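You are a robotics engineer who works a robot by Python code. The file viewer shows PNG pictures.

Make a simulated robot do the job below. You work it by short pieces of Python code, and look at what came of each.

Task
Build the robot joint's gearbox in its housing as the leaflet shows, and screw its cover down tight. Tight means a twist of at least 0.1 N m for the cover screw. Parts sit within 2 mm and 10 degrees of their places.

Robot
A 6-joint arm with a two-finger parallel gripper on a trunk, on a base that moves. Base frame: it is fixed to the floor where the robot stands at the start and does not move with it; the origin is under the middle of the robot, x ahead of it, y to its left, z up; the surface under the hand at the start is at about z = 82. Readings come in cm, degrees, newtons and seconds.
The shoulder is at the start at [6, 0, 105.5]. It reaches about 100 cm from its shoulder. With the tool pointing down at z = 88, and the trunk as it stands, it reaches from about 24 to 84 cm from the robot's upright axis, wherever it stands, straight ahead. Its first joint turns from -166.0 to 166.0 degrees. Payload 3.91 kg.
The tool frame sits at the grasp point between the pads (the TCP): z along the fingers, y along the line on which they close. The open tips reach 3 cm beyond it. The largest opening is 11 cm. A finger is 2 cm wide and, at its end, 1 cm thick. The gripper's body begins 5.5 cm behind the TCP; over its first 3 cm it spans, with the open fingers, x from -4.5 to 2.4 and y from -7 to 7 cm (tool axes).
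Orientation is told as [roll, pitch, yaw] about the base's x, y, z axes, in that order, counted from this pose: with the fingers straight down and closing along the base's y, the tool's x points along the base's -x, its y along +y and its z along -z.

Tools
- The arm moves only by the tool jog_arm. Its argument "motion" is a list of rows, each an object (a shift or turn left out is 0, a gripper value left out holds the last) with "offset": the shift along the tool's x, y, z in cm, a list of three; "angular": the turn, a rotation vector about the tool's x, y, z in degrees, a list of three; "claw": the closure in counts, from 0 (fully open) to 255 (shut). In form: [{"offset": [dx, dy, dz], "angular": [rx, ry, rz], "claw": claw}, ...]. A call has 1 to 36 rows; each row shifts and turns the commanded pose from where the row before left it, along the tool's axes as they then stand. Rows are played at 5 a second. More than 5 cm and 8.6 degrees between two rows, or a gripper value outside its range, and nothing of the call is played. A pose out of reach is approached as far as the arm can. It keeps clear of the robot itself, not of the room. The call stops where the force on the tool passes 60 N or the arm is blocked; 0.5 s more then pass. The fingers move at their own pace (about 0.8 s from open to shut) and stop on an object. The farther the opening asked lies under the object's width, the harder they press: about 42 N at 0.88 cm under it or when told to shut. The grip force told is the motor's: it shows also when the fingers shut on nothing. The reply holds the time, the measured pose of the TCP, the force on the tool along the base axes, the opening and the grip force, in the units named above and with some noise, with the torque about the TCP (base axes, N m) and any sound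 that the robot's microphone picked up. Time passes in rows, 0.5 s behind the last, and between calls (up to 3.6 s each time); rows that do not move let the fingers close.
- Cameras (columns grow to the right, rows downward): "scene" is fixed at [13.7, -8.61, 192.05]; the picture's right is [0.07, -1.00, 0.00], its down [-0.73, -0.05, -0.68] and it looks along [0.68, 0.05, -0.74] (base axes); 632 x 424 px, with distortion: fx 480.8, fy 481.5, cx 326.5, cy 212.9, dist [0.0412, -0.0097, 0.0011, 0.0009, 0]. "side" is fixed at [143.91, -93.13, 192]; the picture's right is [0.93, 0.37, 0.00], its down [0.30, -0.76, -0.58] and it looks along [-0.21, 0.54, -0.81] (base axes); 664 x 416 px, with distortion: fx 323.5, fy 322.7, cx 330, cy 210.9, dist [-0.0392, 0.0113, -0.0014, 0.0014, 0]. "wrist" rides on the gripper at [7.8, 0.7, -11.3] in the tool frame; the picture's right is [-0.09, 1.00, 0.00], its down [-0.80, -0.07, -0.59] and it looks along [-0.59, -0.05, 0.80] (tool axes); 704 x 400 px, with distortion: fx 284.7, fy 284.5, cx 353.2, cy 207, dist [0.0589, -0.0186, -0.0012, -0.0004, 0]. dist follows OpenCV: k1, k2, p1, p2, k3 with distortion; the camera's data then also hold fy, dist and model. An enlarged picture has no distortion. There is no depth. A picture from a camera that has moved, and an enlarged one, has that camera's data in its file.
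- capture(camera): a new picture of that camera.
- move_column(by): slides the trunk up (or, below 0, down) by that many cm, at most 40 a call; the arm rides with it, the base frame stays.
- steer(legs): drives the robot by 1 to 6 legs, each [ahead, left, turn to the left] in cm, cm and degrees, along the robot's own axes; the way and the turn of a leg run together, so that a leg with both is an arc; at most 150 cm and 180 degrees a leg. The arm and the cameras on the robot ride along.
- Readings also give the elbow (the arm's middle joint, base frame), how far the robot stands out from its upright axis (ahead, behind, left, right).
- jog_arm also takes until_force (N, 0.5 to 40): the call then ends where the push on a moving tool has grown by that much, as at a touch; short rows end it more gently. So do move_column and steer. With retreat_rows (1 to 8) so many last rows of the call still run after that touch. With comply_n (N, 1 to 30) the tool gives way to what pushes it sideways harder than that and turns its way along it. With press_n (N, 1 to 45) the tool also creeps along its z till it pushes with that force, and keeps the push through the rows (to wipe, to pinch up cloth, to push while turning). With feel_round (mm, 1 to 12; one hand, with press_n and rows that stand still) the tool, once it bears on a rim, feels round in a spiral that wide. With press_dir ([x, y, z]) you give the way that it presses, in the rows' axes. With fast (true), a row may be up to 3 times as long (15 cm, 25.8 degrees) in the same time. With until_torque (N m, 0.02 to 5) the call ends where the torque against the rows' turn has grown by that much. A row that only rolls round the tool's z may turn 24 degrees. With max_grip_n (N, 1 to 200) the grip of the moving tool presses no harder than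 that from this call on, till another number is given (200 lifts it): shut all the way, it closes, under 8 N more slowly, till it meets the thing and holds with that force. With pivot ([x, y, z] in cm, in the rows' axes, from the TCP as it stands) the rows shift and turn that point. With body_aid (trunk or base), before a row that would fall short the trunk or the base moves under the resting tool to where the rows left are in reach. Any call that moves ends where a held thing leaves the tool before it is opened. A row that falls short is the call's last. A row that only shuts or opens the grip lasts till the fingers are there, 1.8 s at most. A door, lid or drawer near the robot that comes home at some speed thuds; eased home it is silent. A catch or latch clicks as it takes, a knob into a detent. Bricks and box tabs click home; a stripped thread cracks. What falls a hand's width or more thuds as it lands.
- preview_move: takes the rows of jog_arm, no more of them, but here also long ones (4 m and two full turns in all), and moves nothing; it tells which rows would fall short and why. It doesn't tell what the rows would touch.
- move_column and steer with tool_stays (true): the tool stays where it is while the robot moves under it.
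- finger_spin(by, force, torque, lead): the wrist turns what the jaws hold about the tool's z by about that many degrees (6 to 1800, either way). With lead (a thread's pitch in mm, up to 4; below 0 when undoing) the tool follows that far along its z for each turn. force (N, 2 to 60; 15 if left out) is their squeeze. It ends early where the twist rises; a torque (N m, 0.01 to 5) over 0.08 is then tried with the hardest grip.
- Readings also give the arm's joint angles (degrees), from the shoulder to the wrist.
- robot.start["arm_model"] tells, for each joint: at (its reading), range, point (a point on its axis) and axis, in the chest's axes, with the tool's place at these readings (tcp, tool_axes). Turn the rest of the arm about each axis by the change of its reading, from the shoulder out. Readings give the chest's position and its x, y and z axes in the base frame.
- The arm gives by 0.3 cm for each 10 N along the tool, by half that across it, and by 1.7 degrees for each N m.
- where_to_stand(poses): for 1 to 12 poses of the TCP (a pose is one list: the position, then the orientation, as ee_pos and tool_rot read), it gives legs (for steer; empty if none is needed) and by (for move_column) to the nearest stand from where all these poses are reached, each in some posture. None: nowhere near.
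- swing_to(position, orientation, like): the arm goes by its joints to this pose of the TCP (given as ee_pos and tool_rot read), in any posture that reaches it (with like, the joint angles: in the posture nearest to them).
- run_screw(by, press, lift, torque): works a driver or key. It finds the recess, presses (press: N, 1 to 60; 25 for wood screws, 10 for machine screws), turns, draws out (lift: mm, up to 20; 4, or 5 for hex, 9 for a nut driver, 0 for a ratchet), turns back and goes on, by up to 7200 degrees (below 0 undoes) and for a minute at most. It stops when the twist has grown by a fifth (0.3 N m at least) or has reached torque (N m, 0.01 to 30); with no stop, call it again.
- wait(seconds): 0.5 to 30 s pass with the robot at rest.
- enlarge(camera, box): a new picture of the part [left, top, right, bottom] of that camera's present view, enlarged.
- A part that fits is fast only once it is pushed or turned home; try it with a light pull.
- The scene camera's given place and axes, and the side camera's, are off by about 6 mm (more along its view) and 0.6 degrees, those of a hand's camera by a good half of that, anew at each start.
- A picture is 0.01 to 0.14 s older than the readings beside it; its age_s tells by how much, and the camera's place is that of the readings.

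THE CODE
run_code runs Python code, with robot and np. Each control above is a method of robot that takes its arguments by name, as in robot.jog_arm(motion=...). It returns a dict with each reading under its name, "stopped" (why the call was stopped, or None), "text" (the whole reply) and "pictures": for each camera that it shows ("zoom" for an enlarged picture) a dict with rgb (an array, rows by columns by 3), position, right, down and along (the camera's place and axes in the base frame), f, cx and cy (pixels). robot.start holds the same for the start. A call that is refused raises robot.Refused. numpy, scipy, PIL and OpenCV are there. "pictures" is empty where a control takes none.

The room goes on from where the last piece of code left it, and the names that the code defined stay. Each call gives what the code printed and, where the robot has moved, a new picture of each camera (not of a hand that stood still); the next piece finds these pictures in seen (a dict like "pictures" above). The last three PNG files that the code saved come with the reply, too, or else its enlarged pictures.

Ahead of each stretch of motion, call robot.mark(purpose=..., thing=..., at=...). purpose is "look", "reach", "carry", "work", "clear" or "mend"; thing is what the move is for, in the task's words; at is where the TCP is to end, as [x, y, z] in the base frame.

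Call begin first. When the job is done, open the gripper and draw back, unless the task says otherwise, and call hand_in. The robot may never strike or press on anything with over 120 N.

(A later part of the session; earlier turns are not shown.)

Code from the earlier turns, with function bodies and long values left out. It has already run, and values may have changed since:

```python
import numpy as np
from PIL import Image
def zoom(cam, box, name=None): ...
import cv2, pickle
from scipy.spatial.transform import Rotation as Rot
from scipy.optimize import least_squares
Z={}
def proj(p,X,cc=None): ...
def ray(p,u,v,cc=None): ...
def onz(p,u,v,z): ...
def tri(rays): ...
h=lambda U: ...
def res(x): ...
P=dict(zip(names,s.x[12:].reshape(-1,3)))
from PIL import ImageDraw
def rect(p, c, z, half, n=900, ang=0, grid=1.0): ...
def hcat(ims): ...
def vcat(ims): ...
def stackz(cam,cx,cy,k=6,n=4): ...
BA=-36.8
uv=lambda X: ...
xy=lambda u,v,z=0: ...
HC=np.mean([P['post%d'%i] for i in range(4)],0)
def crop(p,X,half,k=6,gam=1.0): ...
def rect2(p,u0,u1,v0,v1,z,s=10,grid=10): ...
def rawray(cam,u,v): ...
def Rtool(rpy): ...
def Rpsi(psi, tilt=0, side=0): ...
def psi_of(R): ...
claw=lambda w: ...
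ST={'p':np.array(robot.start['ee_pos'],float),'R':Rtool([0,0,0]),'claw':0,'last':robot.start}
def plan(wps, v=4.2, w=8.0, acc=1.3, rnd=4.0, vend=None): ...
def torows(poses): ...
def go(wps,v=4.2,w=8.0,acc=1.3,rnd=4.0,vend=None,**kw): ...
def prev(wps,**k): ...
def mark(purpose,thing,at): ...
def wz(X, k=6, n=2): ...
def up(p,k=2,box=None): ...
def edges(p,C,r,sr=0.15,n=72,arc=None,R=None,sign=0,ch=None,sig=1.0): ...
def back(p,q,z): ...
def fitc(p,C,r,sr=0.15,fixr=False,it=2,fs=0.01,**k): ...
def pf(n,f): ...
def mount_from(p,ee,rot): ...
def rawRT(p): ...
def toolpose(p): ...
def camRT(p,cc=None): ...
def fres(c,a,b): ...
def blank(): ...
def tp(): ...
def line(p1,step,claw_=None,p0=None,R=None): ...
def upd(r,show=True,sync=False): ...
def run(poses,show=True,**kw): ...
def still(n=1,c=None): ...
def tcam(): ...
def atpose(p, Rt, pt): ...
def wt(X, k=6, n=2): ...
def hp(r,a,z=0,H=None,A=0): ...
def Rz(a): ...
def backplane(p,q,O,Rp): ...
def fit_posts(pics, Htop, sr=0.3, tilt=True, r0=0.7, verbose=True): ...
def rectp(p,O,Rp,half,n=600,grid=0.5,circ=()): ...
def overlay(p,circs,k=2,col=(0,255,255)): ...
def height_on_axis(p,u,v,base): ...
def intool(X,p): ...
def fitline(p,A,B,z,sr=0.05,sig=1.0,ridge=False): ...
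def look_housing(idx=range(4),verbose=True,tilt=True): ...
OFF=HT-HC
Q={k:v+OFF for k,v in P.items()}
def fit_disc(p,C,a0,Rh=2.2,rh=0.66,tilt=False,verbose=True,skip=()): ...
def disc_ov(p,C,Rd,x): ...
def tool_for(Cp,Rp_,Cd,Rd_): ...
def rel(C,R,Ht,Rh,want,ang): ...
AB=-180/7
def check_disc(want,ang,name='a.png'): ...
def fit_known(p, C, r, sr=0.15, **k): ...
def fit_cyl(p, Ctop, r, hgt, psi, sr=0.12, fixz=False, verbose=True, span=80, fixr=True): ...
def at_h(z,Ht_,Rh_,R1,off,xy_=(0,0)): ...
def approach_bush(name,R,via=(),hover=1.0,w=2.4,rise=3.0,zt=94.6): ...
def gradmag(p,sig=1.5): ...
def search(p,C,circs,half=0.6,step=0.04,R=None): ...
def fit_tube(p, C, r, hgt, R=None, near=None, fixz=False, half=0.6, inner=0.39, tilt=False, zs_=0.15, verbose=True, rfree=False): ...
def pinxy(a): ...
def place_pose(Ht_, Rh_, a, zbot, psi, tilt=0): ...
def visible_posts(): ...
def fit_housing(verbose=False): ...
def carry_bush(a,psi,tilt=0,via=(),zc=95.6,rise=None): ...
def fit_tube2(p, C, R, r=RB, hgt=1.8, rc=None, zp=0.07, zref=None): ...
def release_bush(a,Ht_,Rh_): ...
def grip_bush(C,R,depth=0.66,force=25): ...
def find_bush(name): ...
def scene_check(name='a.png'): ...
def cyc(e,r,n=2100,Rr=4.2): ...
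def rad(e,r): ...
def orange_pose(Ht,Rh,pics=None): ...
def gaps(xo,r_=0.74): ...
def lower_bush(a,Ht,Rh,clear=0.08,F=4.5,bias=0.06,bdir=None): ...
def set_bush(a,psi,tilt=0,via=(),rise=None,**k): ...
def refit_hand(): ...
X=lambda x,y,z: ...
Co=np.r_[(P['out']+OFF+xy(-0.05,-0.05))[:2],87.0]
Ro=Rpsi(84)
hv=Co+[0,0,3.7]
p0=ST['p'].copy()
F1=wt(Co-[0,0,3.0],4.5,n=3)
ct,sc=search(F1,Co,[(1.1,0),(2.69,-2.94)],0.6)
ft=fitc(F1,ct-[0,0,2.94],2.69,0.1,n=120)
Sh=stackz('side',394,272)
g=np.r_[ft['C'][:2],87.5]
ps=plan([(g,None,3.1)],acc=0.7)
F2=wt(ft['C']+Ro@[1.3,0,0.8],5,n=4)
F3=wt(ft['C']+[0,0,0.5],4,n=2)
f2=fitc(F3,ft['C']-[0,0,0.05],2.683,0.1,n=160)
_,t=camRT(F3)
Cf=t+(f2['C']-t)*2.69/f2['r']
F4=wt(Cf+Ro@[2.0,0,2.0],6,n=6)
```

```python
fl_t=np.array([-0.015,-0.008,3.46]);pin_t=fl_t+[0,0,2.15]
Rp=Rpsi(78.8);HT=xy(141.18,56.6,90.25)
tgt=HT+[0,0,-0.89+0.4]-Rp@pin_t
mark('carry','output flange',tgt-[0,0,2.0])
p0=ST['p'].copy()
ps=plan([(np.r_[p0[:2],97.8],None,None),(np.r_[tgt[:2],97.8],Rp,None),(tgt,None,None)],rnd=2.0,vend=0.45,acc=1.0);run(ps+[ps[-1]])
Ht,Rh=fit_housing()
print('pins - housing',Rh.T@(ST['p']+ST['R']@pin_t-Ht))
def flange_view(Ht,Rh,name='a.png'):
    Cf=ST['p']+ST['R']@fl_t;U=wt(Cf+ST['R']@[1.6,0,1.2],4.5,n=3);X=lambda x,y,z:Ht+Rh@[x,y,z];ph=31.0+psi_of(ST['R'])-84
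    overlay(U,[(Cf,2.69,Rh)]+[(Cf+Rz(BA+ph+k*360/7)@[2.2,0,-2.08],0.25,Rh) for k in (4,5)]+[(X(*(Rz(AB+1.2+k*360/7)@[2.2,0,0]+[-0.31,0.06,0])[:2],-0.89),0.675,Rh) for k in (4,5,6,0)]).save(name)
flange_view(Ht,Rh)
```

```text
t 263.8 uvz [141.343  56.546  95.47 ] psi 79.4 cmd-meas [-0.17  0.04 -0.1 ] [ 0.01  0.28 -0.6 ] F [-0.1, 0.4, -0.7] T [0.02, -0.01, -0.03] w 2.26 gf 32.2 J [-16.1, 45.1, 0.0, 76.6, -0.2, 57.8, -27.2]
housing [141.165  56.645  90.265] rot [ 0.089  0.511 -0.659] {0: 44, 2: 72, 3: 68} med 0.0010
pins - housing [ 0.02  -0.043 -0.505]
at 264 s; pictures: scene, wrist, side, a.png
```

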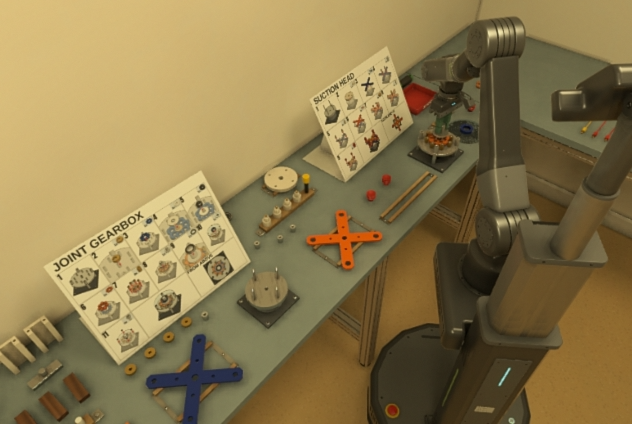

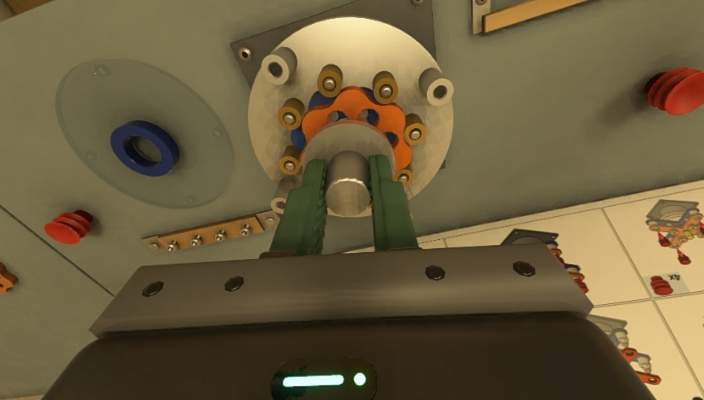

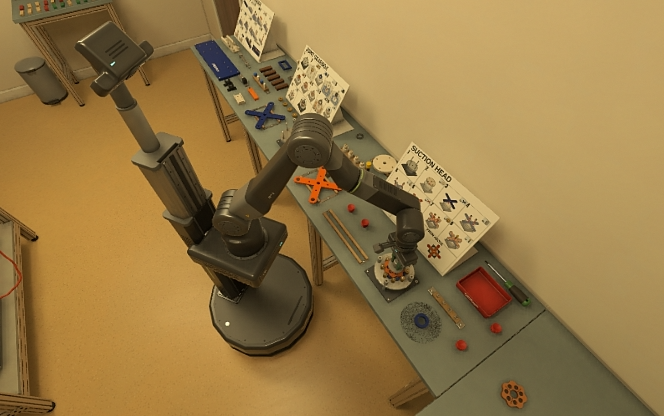

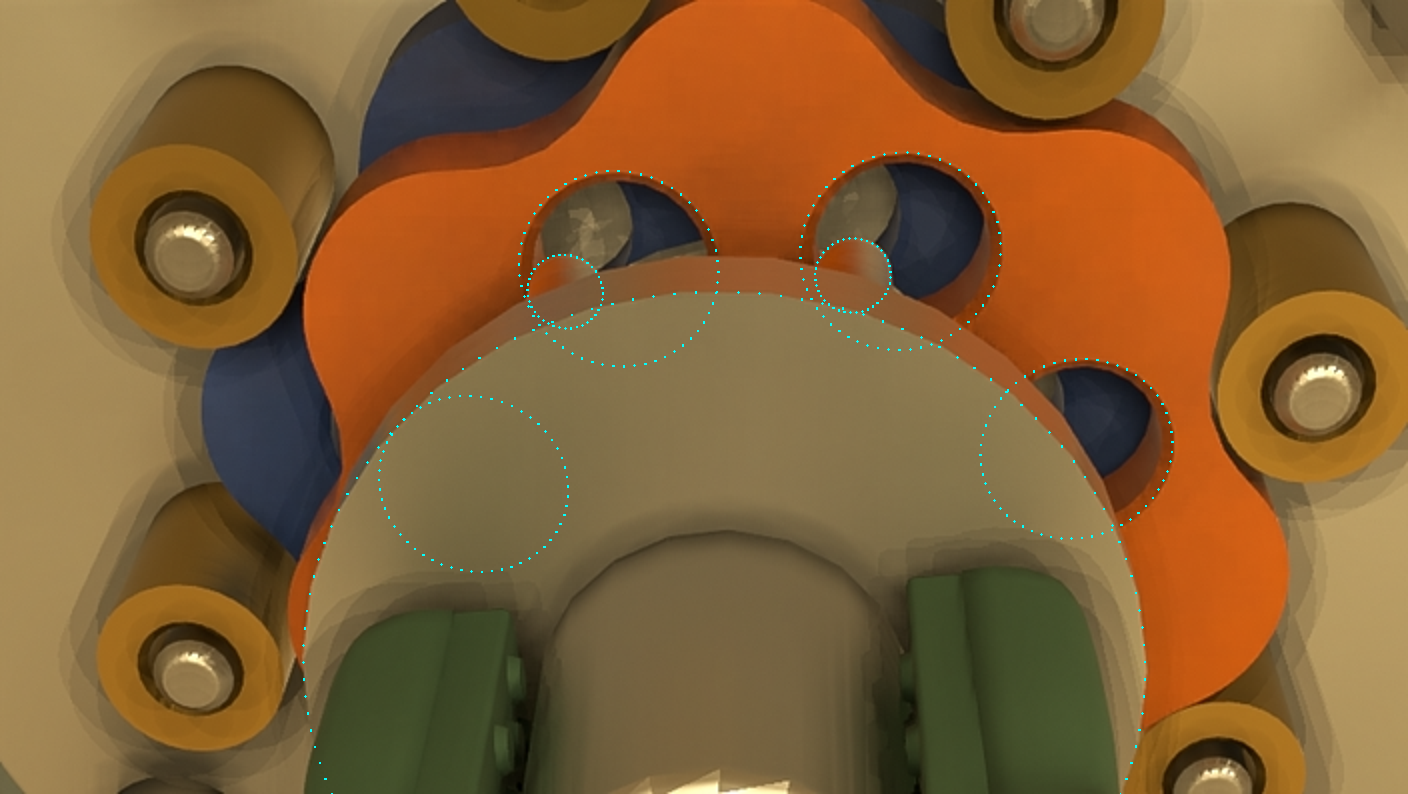

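```python
R1=Rot.from_rotvec(np.radians([0.05,0.25,-0.2])).as_matrix()@Rp
at=lambda z:Ht+Rh@[-0.005,0.0,z]-R1@pin_t
p1,p2,p3=at(-0.7),at(-2.2),at(-2.85)
r=run(line(p1,0.12,R=R1)+line(p2,0.13,p0=p1,R=R1)+line(p3,0.07,p0=p2,R=R1),until_force=7)
Ht2,Rh2=fit_housing();print('pins - housing',Rh2.T@(ST['p']+ST['R']@pin_t-Ht2))
flange_view(Ht2,Rh2)
```

```text
t 269.2 uvz [141.369  56.728  93.58 ] psi 79.0 cmd-meas [-0.22 -0.09  0.  ] [-0.02  0.18 -0.4 ] F [-1.4, -1.2, -0.4] T [-0.02, 0.02, -0.02] w 2.26 gf 31.5 J [-16.0, 47.0, 0.0, 76.9, 0.1, 56.1, -27.0]
["stopped in row 24: the force on the tool changed by as much as was asked; the commanded pose now lies on the row's line, as far along as the tool got"]
housing [141.181  56.608  90.414] rot [-0.012  0.329 -0.559] {0: 47, 2: 53, 3: 69} med 0.0010
pins - housing [-0.029  0.037 -2.441]
at 269 s; pictures: scene, wrist, side, a.png
```

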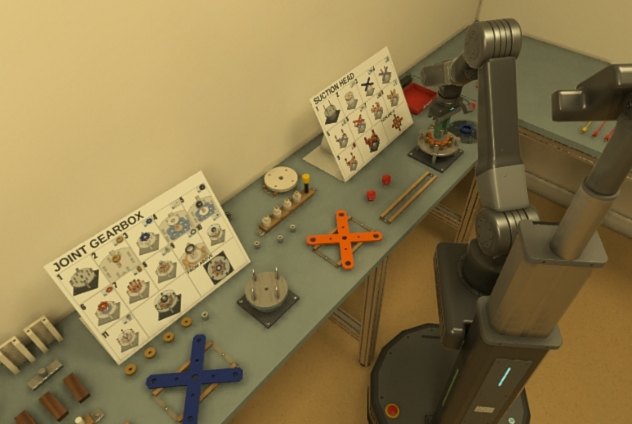

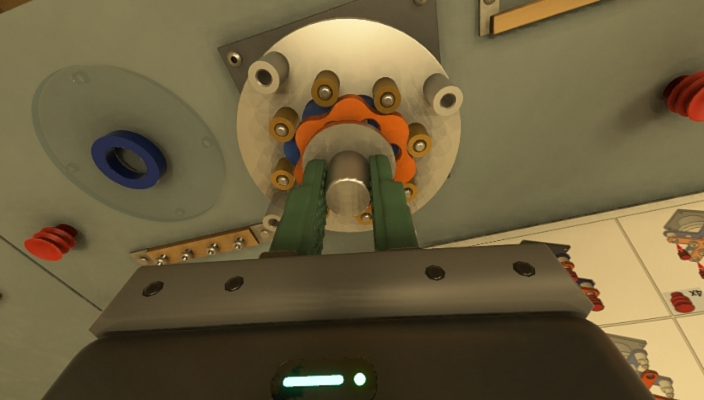

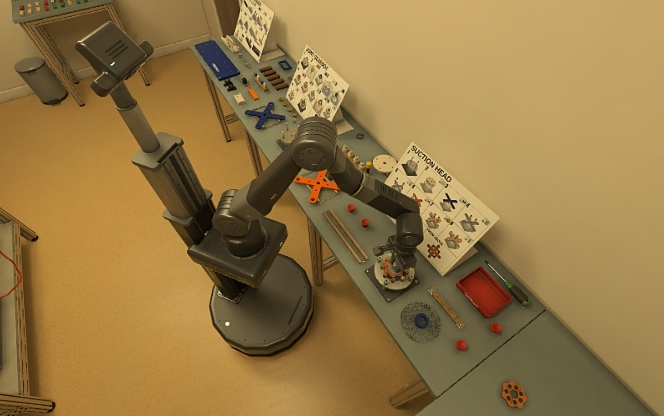

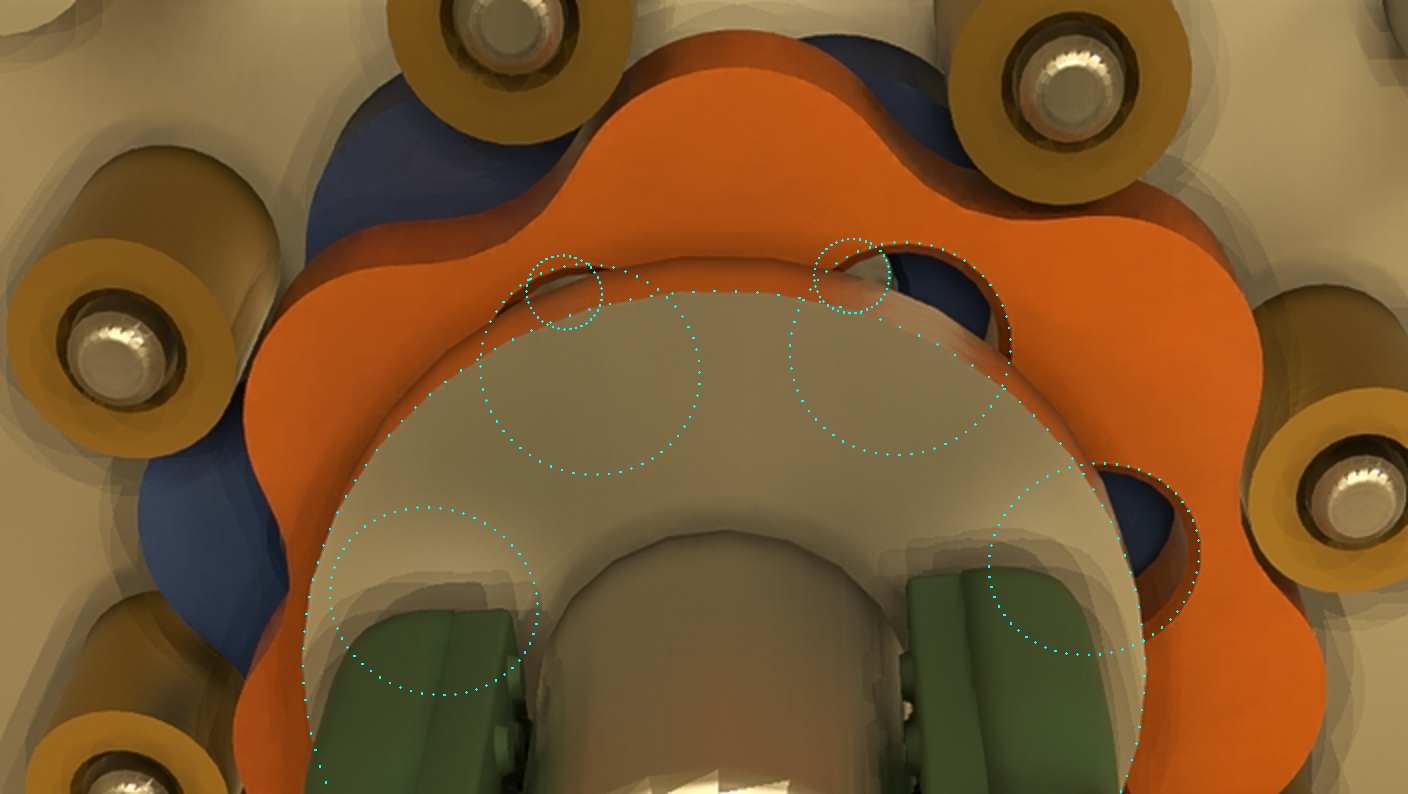

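```python
Rc_,tc_=tcam();pw=robot.start['pictures']['wrist'];K=np.array([[pw['f'],0,pw['cx']],[0,pw['fy'],pw['cy']],[0,0,1]])
for a in [(140,265),(545,243),(90,330),(592,316),(45,398),(655,398)]:
    x=cv2.undistortPoints(np.array([[a]],float),K,np.array(pw['dist']))[0,0];d=Rc_@np.r_[x,1];print(a,tc_+d*(2.2-tc_[0])/d[0])
ST['p'][2]-=0.15
Rb=Rpsi(115,15);Cb=np.r_[Q['bearing'][:2],82.7];hv=Cb+[0,0,1.2]-3*Rb[:,2]
wps=[(ST['p']+[0,0,4.5],None,None),(xy(102,64,96.5),Rpsi(100,7),4.6),(xy(79,85.5,91.5),Rb,None),(hv,None,None)]
mark('clear','output flange',ST['p']+[0,0,4])
run(still(1,claw(3.3)))
mark('reach','bearing',hv-[0,0,1.7])
ps=plan(wps,rnd=2.5,vend=0.7);print(len(ps),robot.preview_move(motion=torows(ps))['text'])
run(ps+[ps[-1]])
E1=wt(Cb-[0,0,0.4],5);Image.fromarray(E1['rgb']).save('a.png')
```

```text
(140, 265) [ 2.2   -5.64  -5.404]
(545, 243) [ 2.2    5.553 -5.482]
(90, 330) [ 2.2   -5.564 -7.369]
(592, 316) [ 2.2    5.351 -7.605]
(45, 398) [ 2.2   -5.378 -8.753]
(655, 398) [ 2.2    5.371 -9.078]
t 270.1 uvz [141.453  56.815  93.61 ] psi 79.0 cmd-meas [-0.3  -0.18 -0.18] [ 0.04  0.11 -0.4 ] F [-0.3, 0.3, 0.3] T [0.01, -0.01, 0.0] w 3.37 gf 0.1 J [-16.1, 47.1, 0.0, 76.6, 0.1, 56.3, -27.0]
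['mean force: [-0.47, -0.57, 0.04]']
25 every row is in reach
t 276.0 uvz [73.255 89.533 87.05 ] psi 115.3 cmd-meas [-0.04  0.28 -0.25] [-0.12 -0.07 -0.33] F [1.0, -1.1, 0.1] T [-0.01, -0.03, -0.05] w 4.59 gf 0.1 J [-80.7, 72.6, 0.0, 35.8, -0.4, 56.4, 1.5]
at 276 s; pictures: scene, wrist, side, a.png
```

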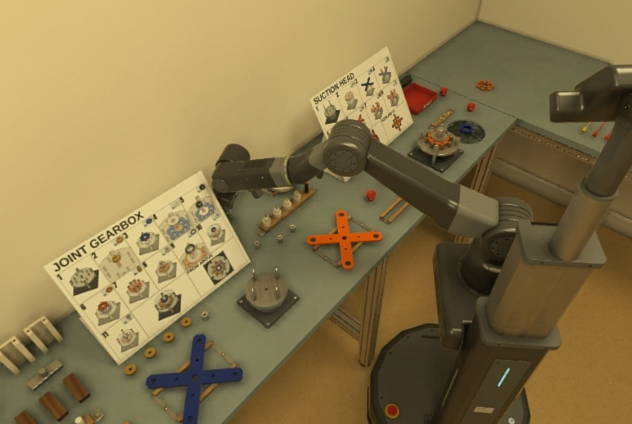

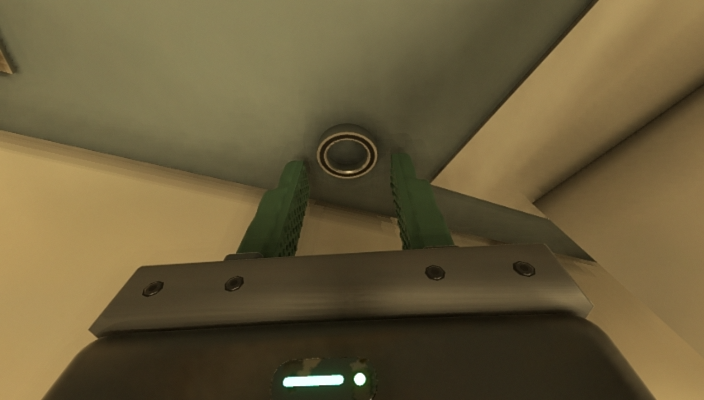

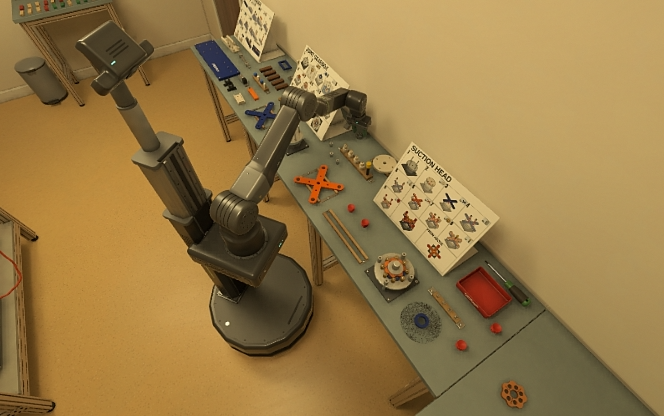

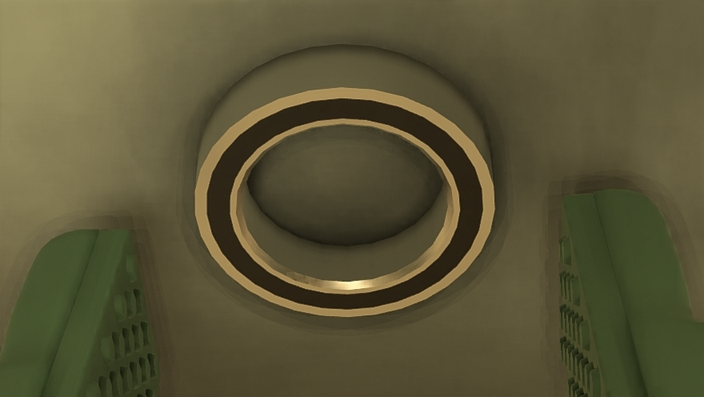

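```python
zt=81.72
for hh in (0.8,0.9,1.0):
    c=onz(E1,345,200,zt+hh);c,sc=search(E1,c,[(1.75,0),(1.61,0),(1.34,0)],0.4)
    f=fitc(E1,c,1.75,0.06,ch=[1,1,1],sign=-1);fb=fitc(E1,f['C']-[0,0,hh],f['r'],0.1,arc=(295-60,295+60),fixr=True)
    fi=fitc(E1,f['C'],f['r']*0.922,0.05,ch=[1,1,1],sign=1);fj=fitc(E1,f['C'],f['r']*0.765,0.04,ch=[1,1,1],sign=-1)
    print(hh,uv(f['C']),'r %.3f %.3f %.3f'%(f['r'],fi['r'],fj['r']),'foot-top',uv(fb['C']-f['C']))
blank()
```

```text
0.8 [72.962 90.584 82.52 ] r 1.786 1.644 1.372 foot-top [ 0.     0.001 -0.8  ]
0.9 [72.992 90.501 82.62 ] r 1.773 1.631 1.361 foot-top [-0.024  0.069 -0.9  ]
1.0 [73.021 90.418 82.72 ] r 1.759 1.619 1.350 foot-top [-0.1    0.025 -1.   ]
at 276 s; pictures: z.png
```

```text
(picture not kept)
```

```python
Cb=xy(72.962,90.584,82.52)
tipc=Cb-0.35*Rb[:,0];tipc[2]=82.04;g=tipc-3*Rb[:,2]
ps=plan([(g,None,4.3)],acc=0.5);r=run(ps+[ps[-1],(g,Rb,255),(g,Rb,255)],max_grip_n=35)
def fit_bearing(p,C,R):
    x=np.r_[C,0,0];rs_=(1.79,1.647,1.375)
    _,t=camRT(p);d=R.T@(t-C);near=np.degrees(np.arctan2(d[1],d[0]))-BA
    for it in range(3):
        Rx=Rot.from_rotvec(np.radians(np.r_[x[3:5],0])).as_matrix()@R;sr=0.06 if it==0 else 0.035
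        qs=[np.vstack([edges(p,x[:3],1.79,sr,R=Rx,arc=(a-55,a+55),n=40,ch=[1,1,1],sign=-1) for a in (near,near+180)]),edges(p,x[:3],1.647,sr,R=Rx,n=96,ch=[1,1,1],sign=1),edges(p,x[:3],1.375,sr,R=Rx,n=96,ch=[1,1,1],sign=-1)]
        def rs(x):
            Rx=Rot.from_rotvec(np.radians(np.r_[x[3:5],0])).as_matrix()@R
            return np.concatenate([np.hypot(*backplane(p,q,x[:3],Rx)[:,:2].T)-r_ for q,r_ in zip(qs,rs_)])
        x=least_squares(rs,x,loss='soft_l1',f_scale=0.01).x
    print('bearing',uv(x[:3]),x[3:],'med %.4f'%np.median(np.abs(rs(x))))
    return x[:3],Rot.from_rotvec(np.radians(np.r_[x[3:5],0])).as_matrix()@R
C0,R0=fit_bearing(E1,Cb,np.eye(3))
E2=wt(Cb-[0,0,0.2],5);c,sc=search(E2,Cb,[(1.79,0),(1.647,0),(1.375,0)],0.3,0.02);C1,R1_=fit_bearing(E2,c,np.eye(3))
be_t=intool(C1,E2);be_R=E2['cR'].T@R1_;print(be_t)
overlay(E2,[(C1,1.79,R1_),(C1-0.8*R1_[:,2],1.79,R1_)],k=1).save('a.png')
```

```text
t 278.4 uvz [73.118 89.917 85.22 ] psi 115.5 cmd-meas [ 0.03  0.27 -0.28] [-0.27  0.15 -0.47] F [0.1, -0.7, 1.1] T [0.03, 0.02, -0.03] w 3.43 gf 33.0 J [-80.6, 74.6, 0.0, 34.5, -0.3, 55.4, 1.3]
['mean force: [0.24, -0.16, 0.61]']
bearing [72.959 90.596 82.509] [-0.121  0.186] med 0.0017
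bearing [72.994 90.558 82.498] [-0.315  0.142] med 0.0018
[ 0.243 -0.018  2.46 ]
at 278 s; pictures: scene, wrist, side, a.png
```

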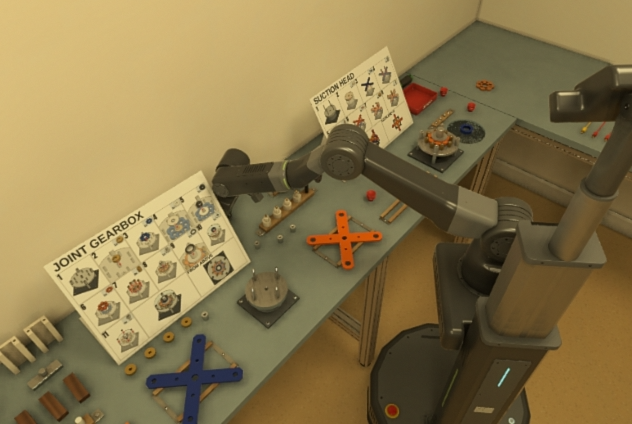

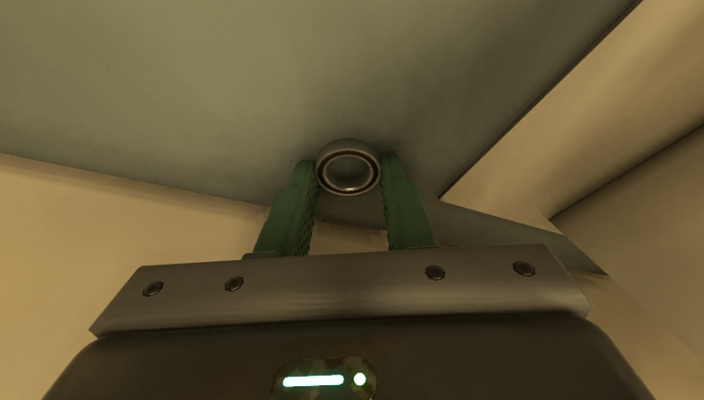

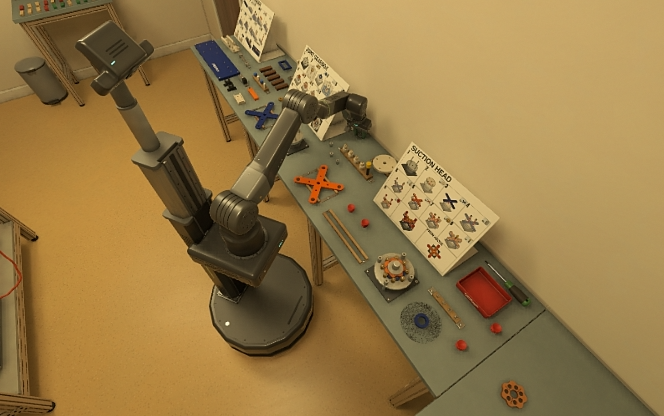

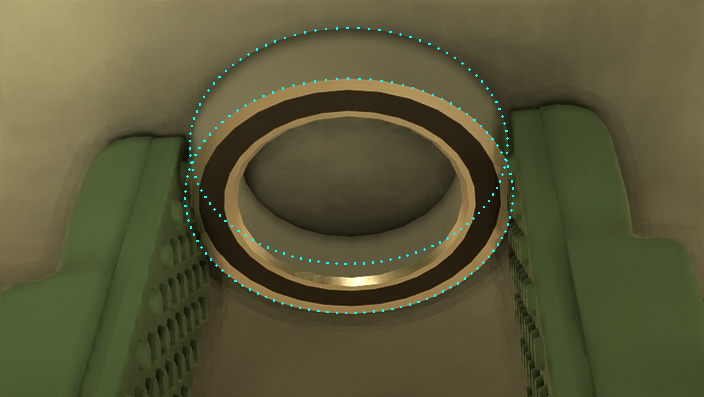

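```python
Rp=Rpsi(78,15);ax=Rp@be_R[:,2];Rp=Rot.from_rotvec(np.cross(ax,[0.005,0,1])*0.7).as_matrix()@Rp
bb_t=be_t-0.8*be_R[:,2]
tgt=HT+[0,0,2.65+0.45]-Rp@bb_t
mark('carry','bearing',tgt-[0,0,3.4])
ps=plan([(ST['p']+[0,0,2.6],None,None),(xy(79,85.5,92.5),None,None),(xy(102,64,97.5),Rpsi(100,15),None),(np.r_[tgt[:2],98.3],Rp,None),(tgt,None,None)],rnd=2.2,vend=0.45,acc=1.0);print(len(ps))
run(ps+[ps[-1]])
def bearing_view(name='a.png'):
    Ht,Rh=fit_housing();C=ST['p']+ST['R']@be_t;E=wt(C-[0,0,0.9],4)
    C1,R1_=fit_bearing(E,C,ST['R']@be_R);print('top centre in housing',Rh.T@(C1-Ht),'tilt',np.degrees(Rh.T@np.cross(Rh[:,2],R1_[:,2])),intool(C1,E))
    overlay(E,[(C1,1.79,R1_),(Ht+Rh@[0,0,2.65],1.1,Rh),(Ht+Rh@[0,0,-0.29],2.69,Rh),(Ht+Rh@[0,0,-0.29],1.19,Rh)]).save(name);return Ht,Rh,C1,R1_,E
Ht,Rh,C1,R1_,E=bearing_view()
```

```text
27
t 285.0 uvz [141.351  56.302  96.81 ] psi 78.5 cmd-meas [-0.27 -0.09 -0.22] [-0.08  0.35 -0.47] F [-0.2, 0.2, 0.4] T [0.03, 0.02, -0.02] w 3.43 gf 33.0 J [-13.0, 39.8, 0.0, 83.6, 10.9, 43.5, -36.5]
housing [141.179  56.572  90.254] rot [-0.147  0.404 -0.499] {0: 68, 2: 72, 3: 72} med 0.0011
bearing [141.185  56.604  94.146] [0.04  0.032] med 0.0018
top centre in housing [-0.01   0.008  3.892] tilt [0.157 0.017 0.   ] [ 0.243 -0.02   2.465]
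at 285 s; pictures: scene, wrist, side, a.png
```

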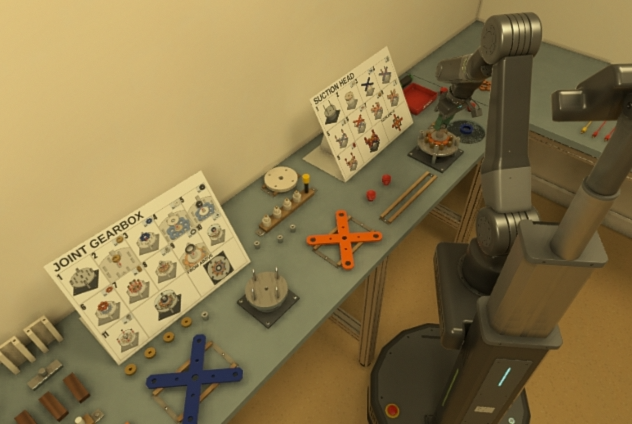

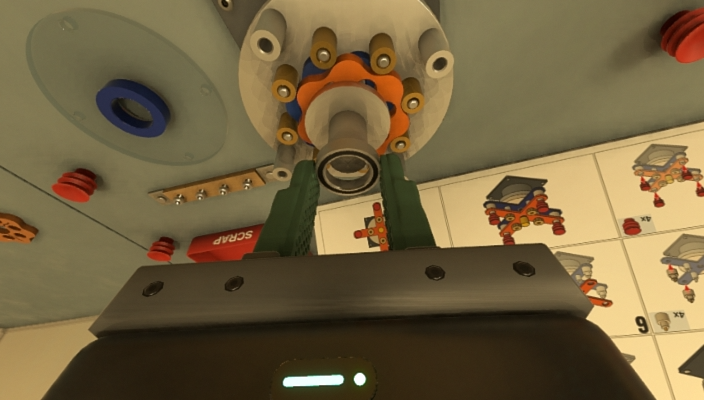

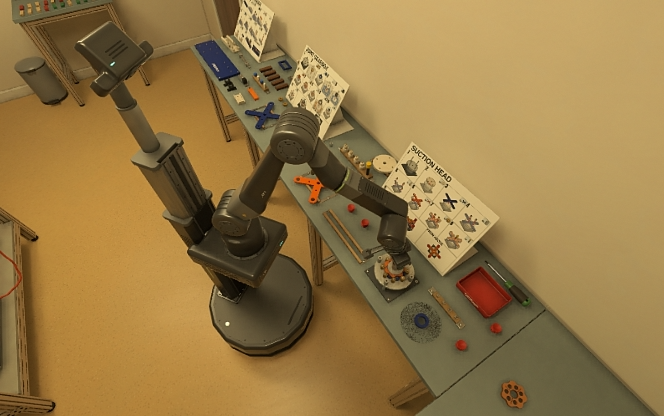

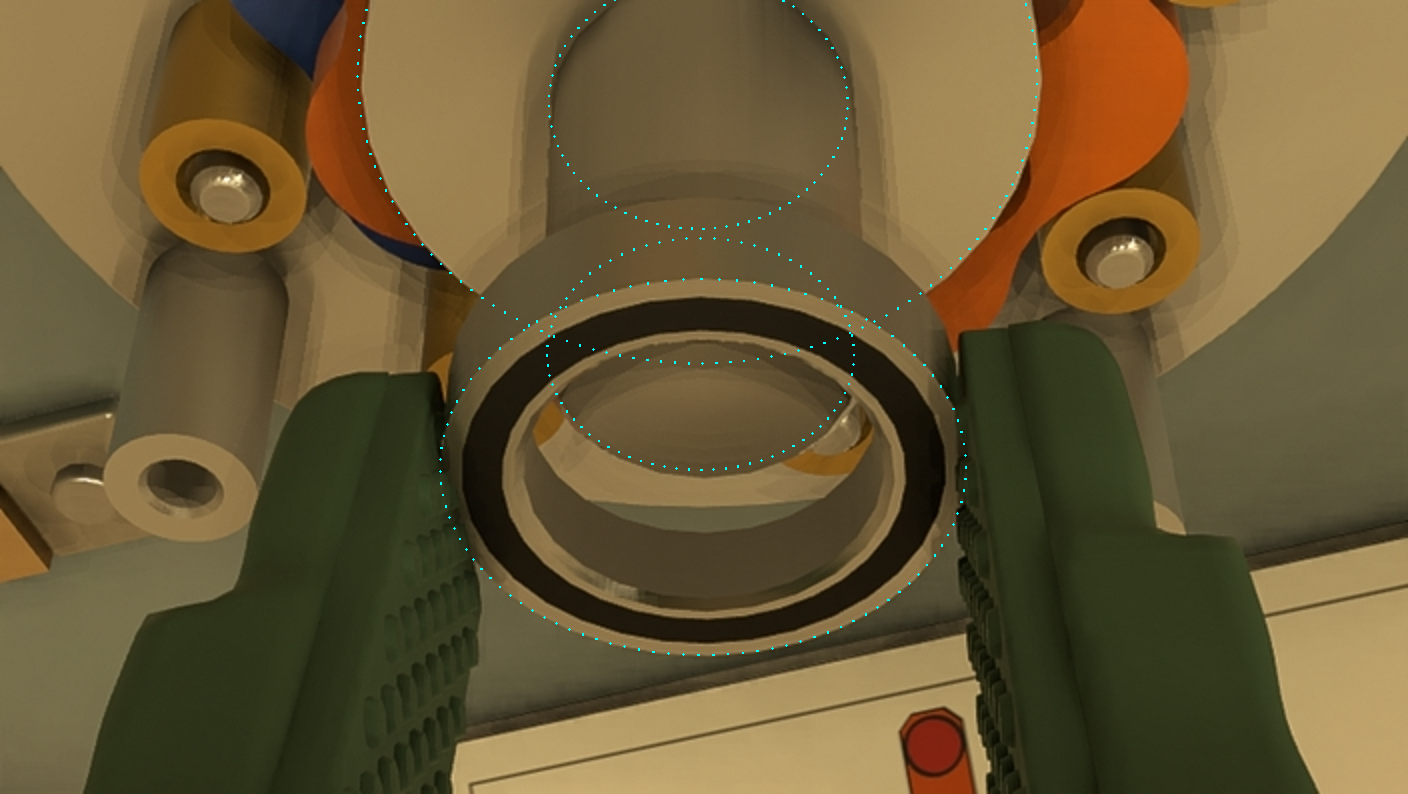

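```python
p0=ST['p'].copy();dn=-Rh[:,2];sh_=Rh@[-0.015,0.015,0]
p1=p0+sh_+0.3*dn;p2=p0+sh_+0.9*dn;p3=p0+sh_+3.1*dn;p4=p0+sh_+3.75*dn
r=run(line(p1,0.15)+line(p2,0.1,p0=p1)+line(p3,0.22,p0=p2)+line(p4,0.07,p0=p3),until_force=8)
Ht,Rh,C1,R1_,E=bearing_view('z.png');Image.fromarray(E['rgb']).save('z.png')
```

```text
t 291.4 uvz [141.197  56.324  93.38 ] psi 78.5 cmd-meas [-0.14 -0.12  0.  ] [-0.08  0.35 -0.47] F [0.1, -1.4, -0.8] T [-0.02, 0.02, -0.02] w 3.43 gf 32.7 J [-13.0, 43.0, 0.0, 84.7, 11.8, 39.3, -37.7]
["stopped in row 29: the force on the tool changed by as much as was asked; the commanded pose now lies on the row's line, as far along as the tool got"]
housing [141.225  56.572  90.404] rot [-0.093  0.535 -0.432] {2: 49, 3: 59} med 0.0010
bearing [141.137  56.601  90.942] [-0.18   0.218] med 0.0016
top centre in housing [-0.091  0.025  0.538] tilt [-0.095 -0.105  0.   ] [0.244 0.    2.461]
at 291 s; pictures: scene, wrist, side, z.png
```

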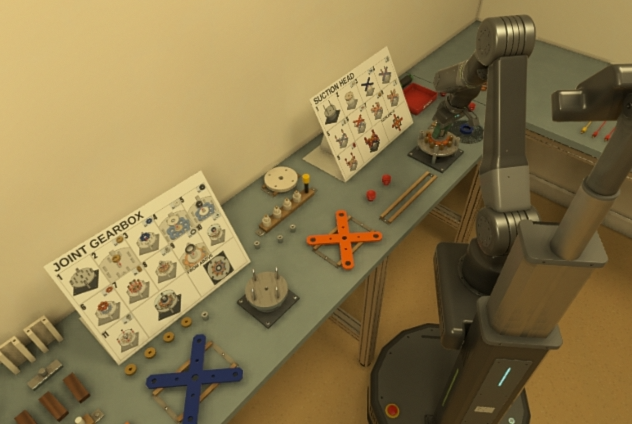

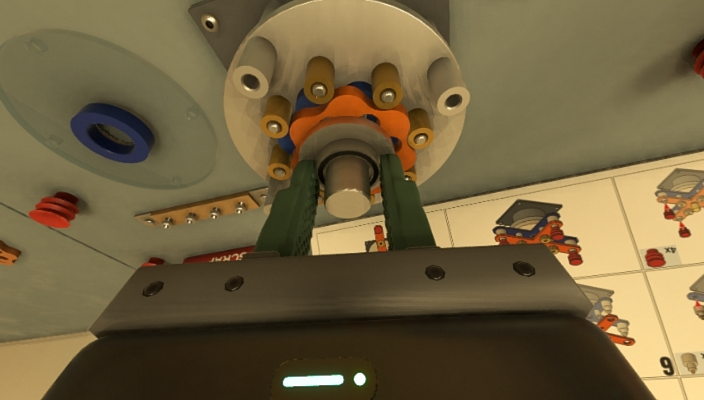

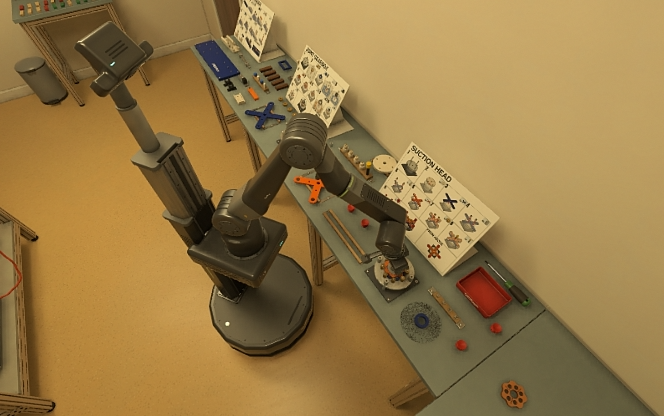

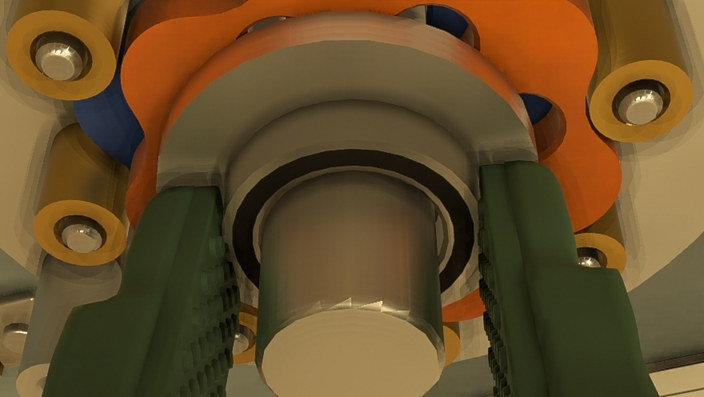

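```python
Cc=P['cover'].copy()
for U_,V_ in [(189,294),(386,354),(362,551),(155,487)]:
    d=uv(onz(Z['D5'],h(U_),h(V_),81.45)-Cc);print(np.hypot(*d[:2]),np.degrees(np.arctan2(d[1],d[0]))%90)
mark('clear','bearing',ST['p']+[0,0,4])
p1=ST['p']+Rh@[0.06,-0.015,0.02];run([(p1,ST['R'],255),(p1,ST['R'],claw(4.4)),(p1,ST['R'],claw(4.4))])
ST['p'][2]-=0.15
Rc2=Rpsi(70);Cc=np.r_[(Cc+OFF+xy(-0.12,-0.15))[:2],83.7];hv=Cc+[0,0,4.3]
mark('reach','cover',Cc+[0,0,1.9])
ps=plan([(ST['p']+[0,0,4.6],None,None),(np.r_[hv[:2],96.0],Rc2,5.8),(hv,None,None)],rnd=2.0,vend=0.7);run(ps+[ps[-1]])
CV=wt(Cc-[0,0,0.8],1.7,n=3);CB=wt(Cc-[0,0,0.5],4.5)
up(CV).save('a.png');Image.fromarray(CB['rgb']).save('b.png')
```

```text
6.20726218689099 84.83938011466529
6.2680840704557035 85.33599818901988
6.2650478785802886 86.55843332820878
6.173496564396944 86.13676197152361
t 292.4 uvz [141.315  56.3    93.5  ] psi 78.5 cmd-meas [-0.2  -0.11 -0.1 ] [-0.01  0.28 -0.47] F [-0.1, -0.6, 0.0] T [0.04, 0.0, -0.02] w 4.43 gf 0.1 J [-12.9, 43.1, 0.0, 84.5, 11.8, 39.5, -37.7]
['mean force: [-0.35, 0.09, 0.18]']
t 295.3 uvz [159.469  55.069  88.08 ] psi 70.4 cmd-meas [-0.16 -0.3  -0.08] [-0.25  0.2  -0.4 ] F [0.2, 0.7, -0.9] T [0.0, -0.01, -0.02] w 5.71 gf 0.1 J [-2.9, 65.6, 0.0, 48.0, 0.3, 66.1, -31.5]
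at 295 s; pictures: scene, wrist, side, a.png, b.png
```

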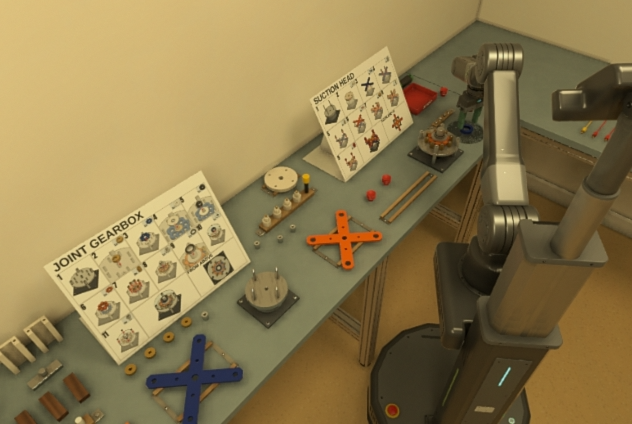

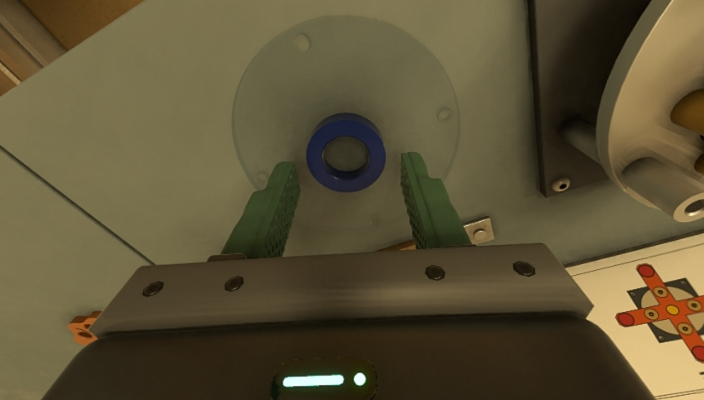

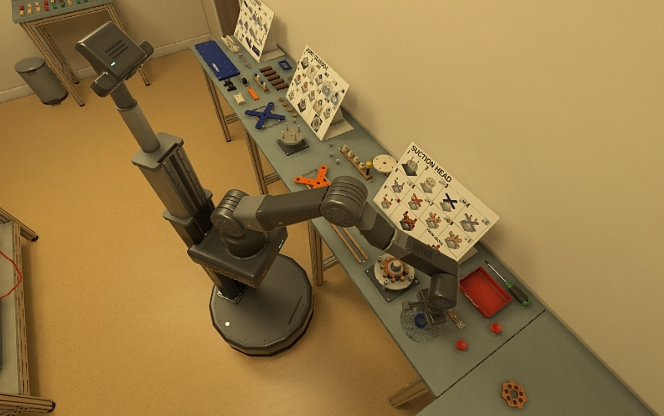

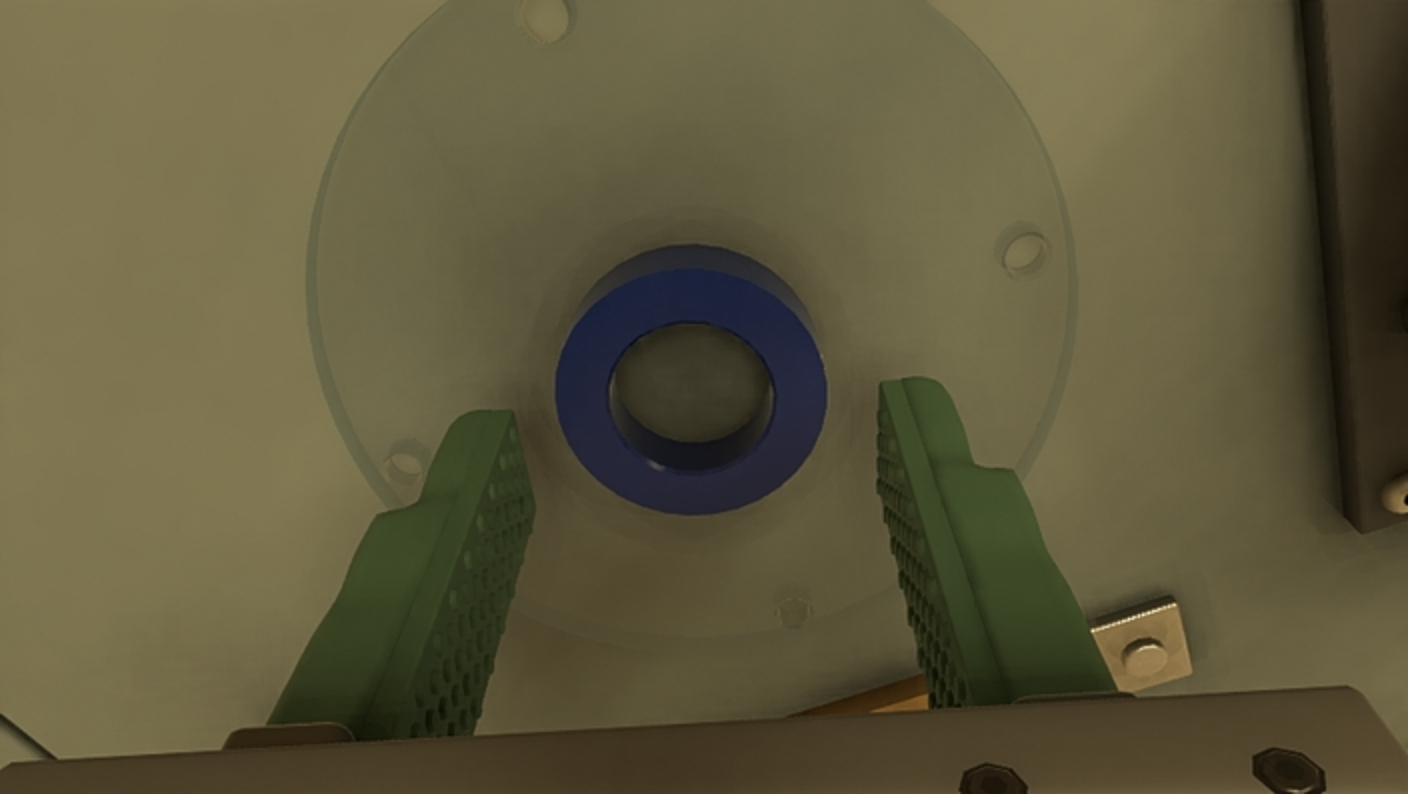

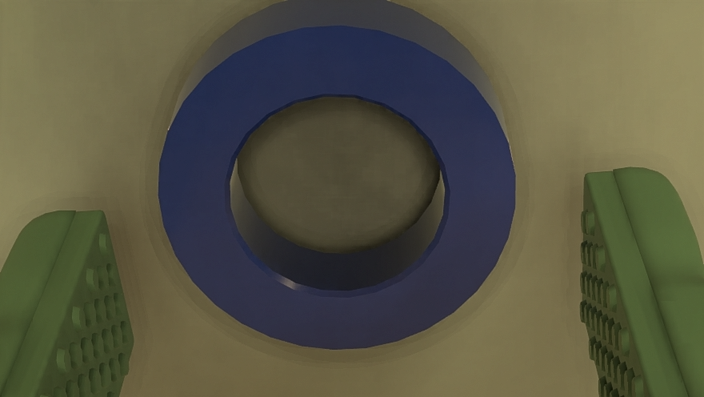

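```python
CB=wt(Cc-[0,0,0.5],4,n=2)
c,sc=search(CB,Cc,[(2.3,0),(1.45,0)],0.5);f=fitc(CB,c,2.3,0.15,n=120,ch=[-1,0,1],sign=-1);pf('boss top',f)
c,sc=search(CB,Cc,[(f['r'],0),(1.43,0)],0.5);fi=fitc(CB,c,1.43,0.05,n=90);pf('bore',fi)
fo=fitc(CB,fi['C'],f['r'],0.06,n=120);pf('outer',fo)
for hh in (1.0,1.1,1.2,1.3,1.4):
    fb=fitc(CB,fo['C']-[0,0,hh],fo['r'],0.1,arc=(190,310),fixr=True);print(hh,uv(fb['C']-fo['C']))
Cc=fo['C'].copy();RBOSS=fo['r']
HP=[wt(np.r_[Cc[:2],82.2]+Rz(BA+85.7+90*k)@[6.2,0,0],6,n=4) for k in range(4)]
def stretch(im):
    a=np.array(im).astype(float).mean(2);lo,hi=np.percentile(a,[1,99.5]);return Image.fromarray(np.clip((a-lo)/(hi-lo)*255,0,255).astype(np.uint8)).convert('RGB')
def holeview(HP,C,ph,z,Rr=None):
    ims=[]
    for k,p in enumerate(HP):
        Rk=(Rz(BA) if Rr is None else Rr)@Rz(ph+90*k);O=C+Rk@[6.2,0,z];im=stretch(rectp(p,O,Rk,0.9,360,0));d=ImageDraw.Draw(im)
        for r_ in (0.35,0.45):
            for t in np.arange(0,6.283,0.2): d.ellipse([179.5+200*r_*np.cos(t)-1,179.5+200*r_*np.sin(t)-1,179.5+200*r_*np.cos(t)+1,179.5+200*r_*np.sin(t)+1],fill=(255,0,0))
        ims.append(im)
    return hcat(ims)
holeview(HP,Cc,85.7,82.4-Cc[2]).save('a.png')
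```

```text
boss top [159.396  54.51   83.7  ] r 2.371 n 120 rms 0.0040
bore [159.372  54.467  83.7  ] r 1.434 n 76 rms 0.0090
outer [159.396  54.511  83.7  ] r 2.372 n 120 rms 0.0042
1.0 [-0.033 -0.058 -1.   ]
1.1 [-0.017 -0.031 -1.1  ]
1.2 [-0.001 -0.005 -1.2  ]
1.3 [ 0.015  0.021 -1.3  ]
1.4 [ 0.03   0.048 -1.4  ]
at 295 s; pictures: a.png
```

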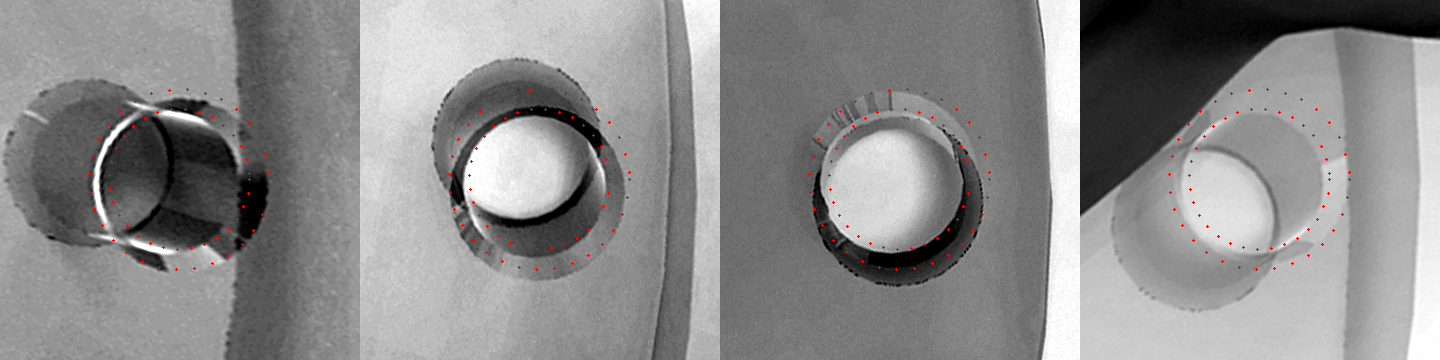

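```python
Cc=Cc+Rz(BA+70)@[0.025,0,-0.05]
g=np.r_[Cc[:2],85.56];ps=plan([(g,None,5.4)],acc=0.7);r=run(ps+[ps[-1],(g,ST['R'],255),(g,ST['R'],255)],max_grip_n=40)
def fit_boss(p,C,R,tilt=True):
    x=np.r_[C,0,0];_,t=camRT(p);d=R.T@(t-C);near=np.degrees(np.arctan2(d[1],d[0]))-BA
    for it in range(3):
        Rx=Rot.from_rotvec(np.radians(np.r_[x[3:5],0])).as_matrix()@R;sr=0.1 if it==0 else 0.04
        qa=np.vstack([edges(p,x[:3],2.38,sr,R=Rx,arc=(a-60,a+60),n=45) for a in (near,near+180)]);qb=edges(p,x[:3]-1.2*Rx[:,2],2.38,sr,R=Rx,arc=(near-55,near+55),n=40)
        def rs(x):
            Rx=Rot.from_rotvec(np.radians(np.r_[x[3:5],0])).as_matrix()@R
            return np.r_[np.hypot(*backplane(p,qa,x[:3],Rx)[:,:2].T)-2.38,np.hypot(*backplane(p,qb,x[:3]-1.2*Rx[:,2],Rx)[:,:2].T)-2.38,x[3:5]*0.02]
        x=least_squares(rs,x,loss='soft_l1',f_scale=0.01).x
    print('boss',uv(x[:3]),x[3:],'med %.4f'%np.median(np.abs(rs(x))))
    return x[:3],Rot.from_rotvec(np.radians(np.r_[x[3:5],0])).as_matrix()@R
fit_boss(CB,Cc,np.eye(3))
CB2=wt(Cc-[0,0,0.5],3.6);C1,R1_=fit_boss(CB2,Cc,np.eye(3));co_t=intool(C1,CB2);co_R=CB2['cR'].T@R1_@Rz(BA+85.53);print(co_t)
HP=[wt(C1+R1_@Rz(BA+85.53+90*k)@[6.2,0,-1.2],6,n=4) for k in range(4)]
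holeview(HP,C1,85.53,-1.2,R1_@Rz(BA)).save('a.png')
```

```text
t 297.5 uvz [159.567  54.655  85.73 ] psi 70.4 cmd-meas [-0.16 -0.12 -0.17] [-0.28  0.06 -0.4 ] F [-0.5, 0.8, 0.8] T [0.03, 0.0, -0.02] w 4.7 gf 41.8 J [-2.6, 67.5, 0.0, 48.3, 0.3, 64.1, -31.8]
['mean force: [-0.04, 0.04, 0.2]']
boss [159.404  54.525  83.671] [-0.17   0.295] med 0.0028
boss [159.448  54.631  83.707] [-0.178  0.084] med 0.0032
[-0.106 -0.007  1.853]
at 298 s; pictures: scene, wrist, side, a.png
```

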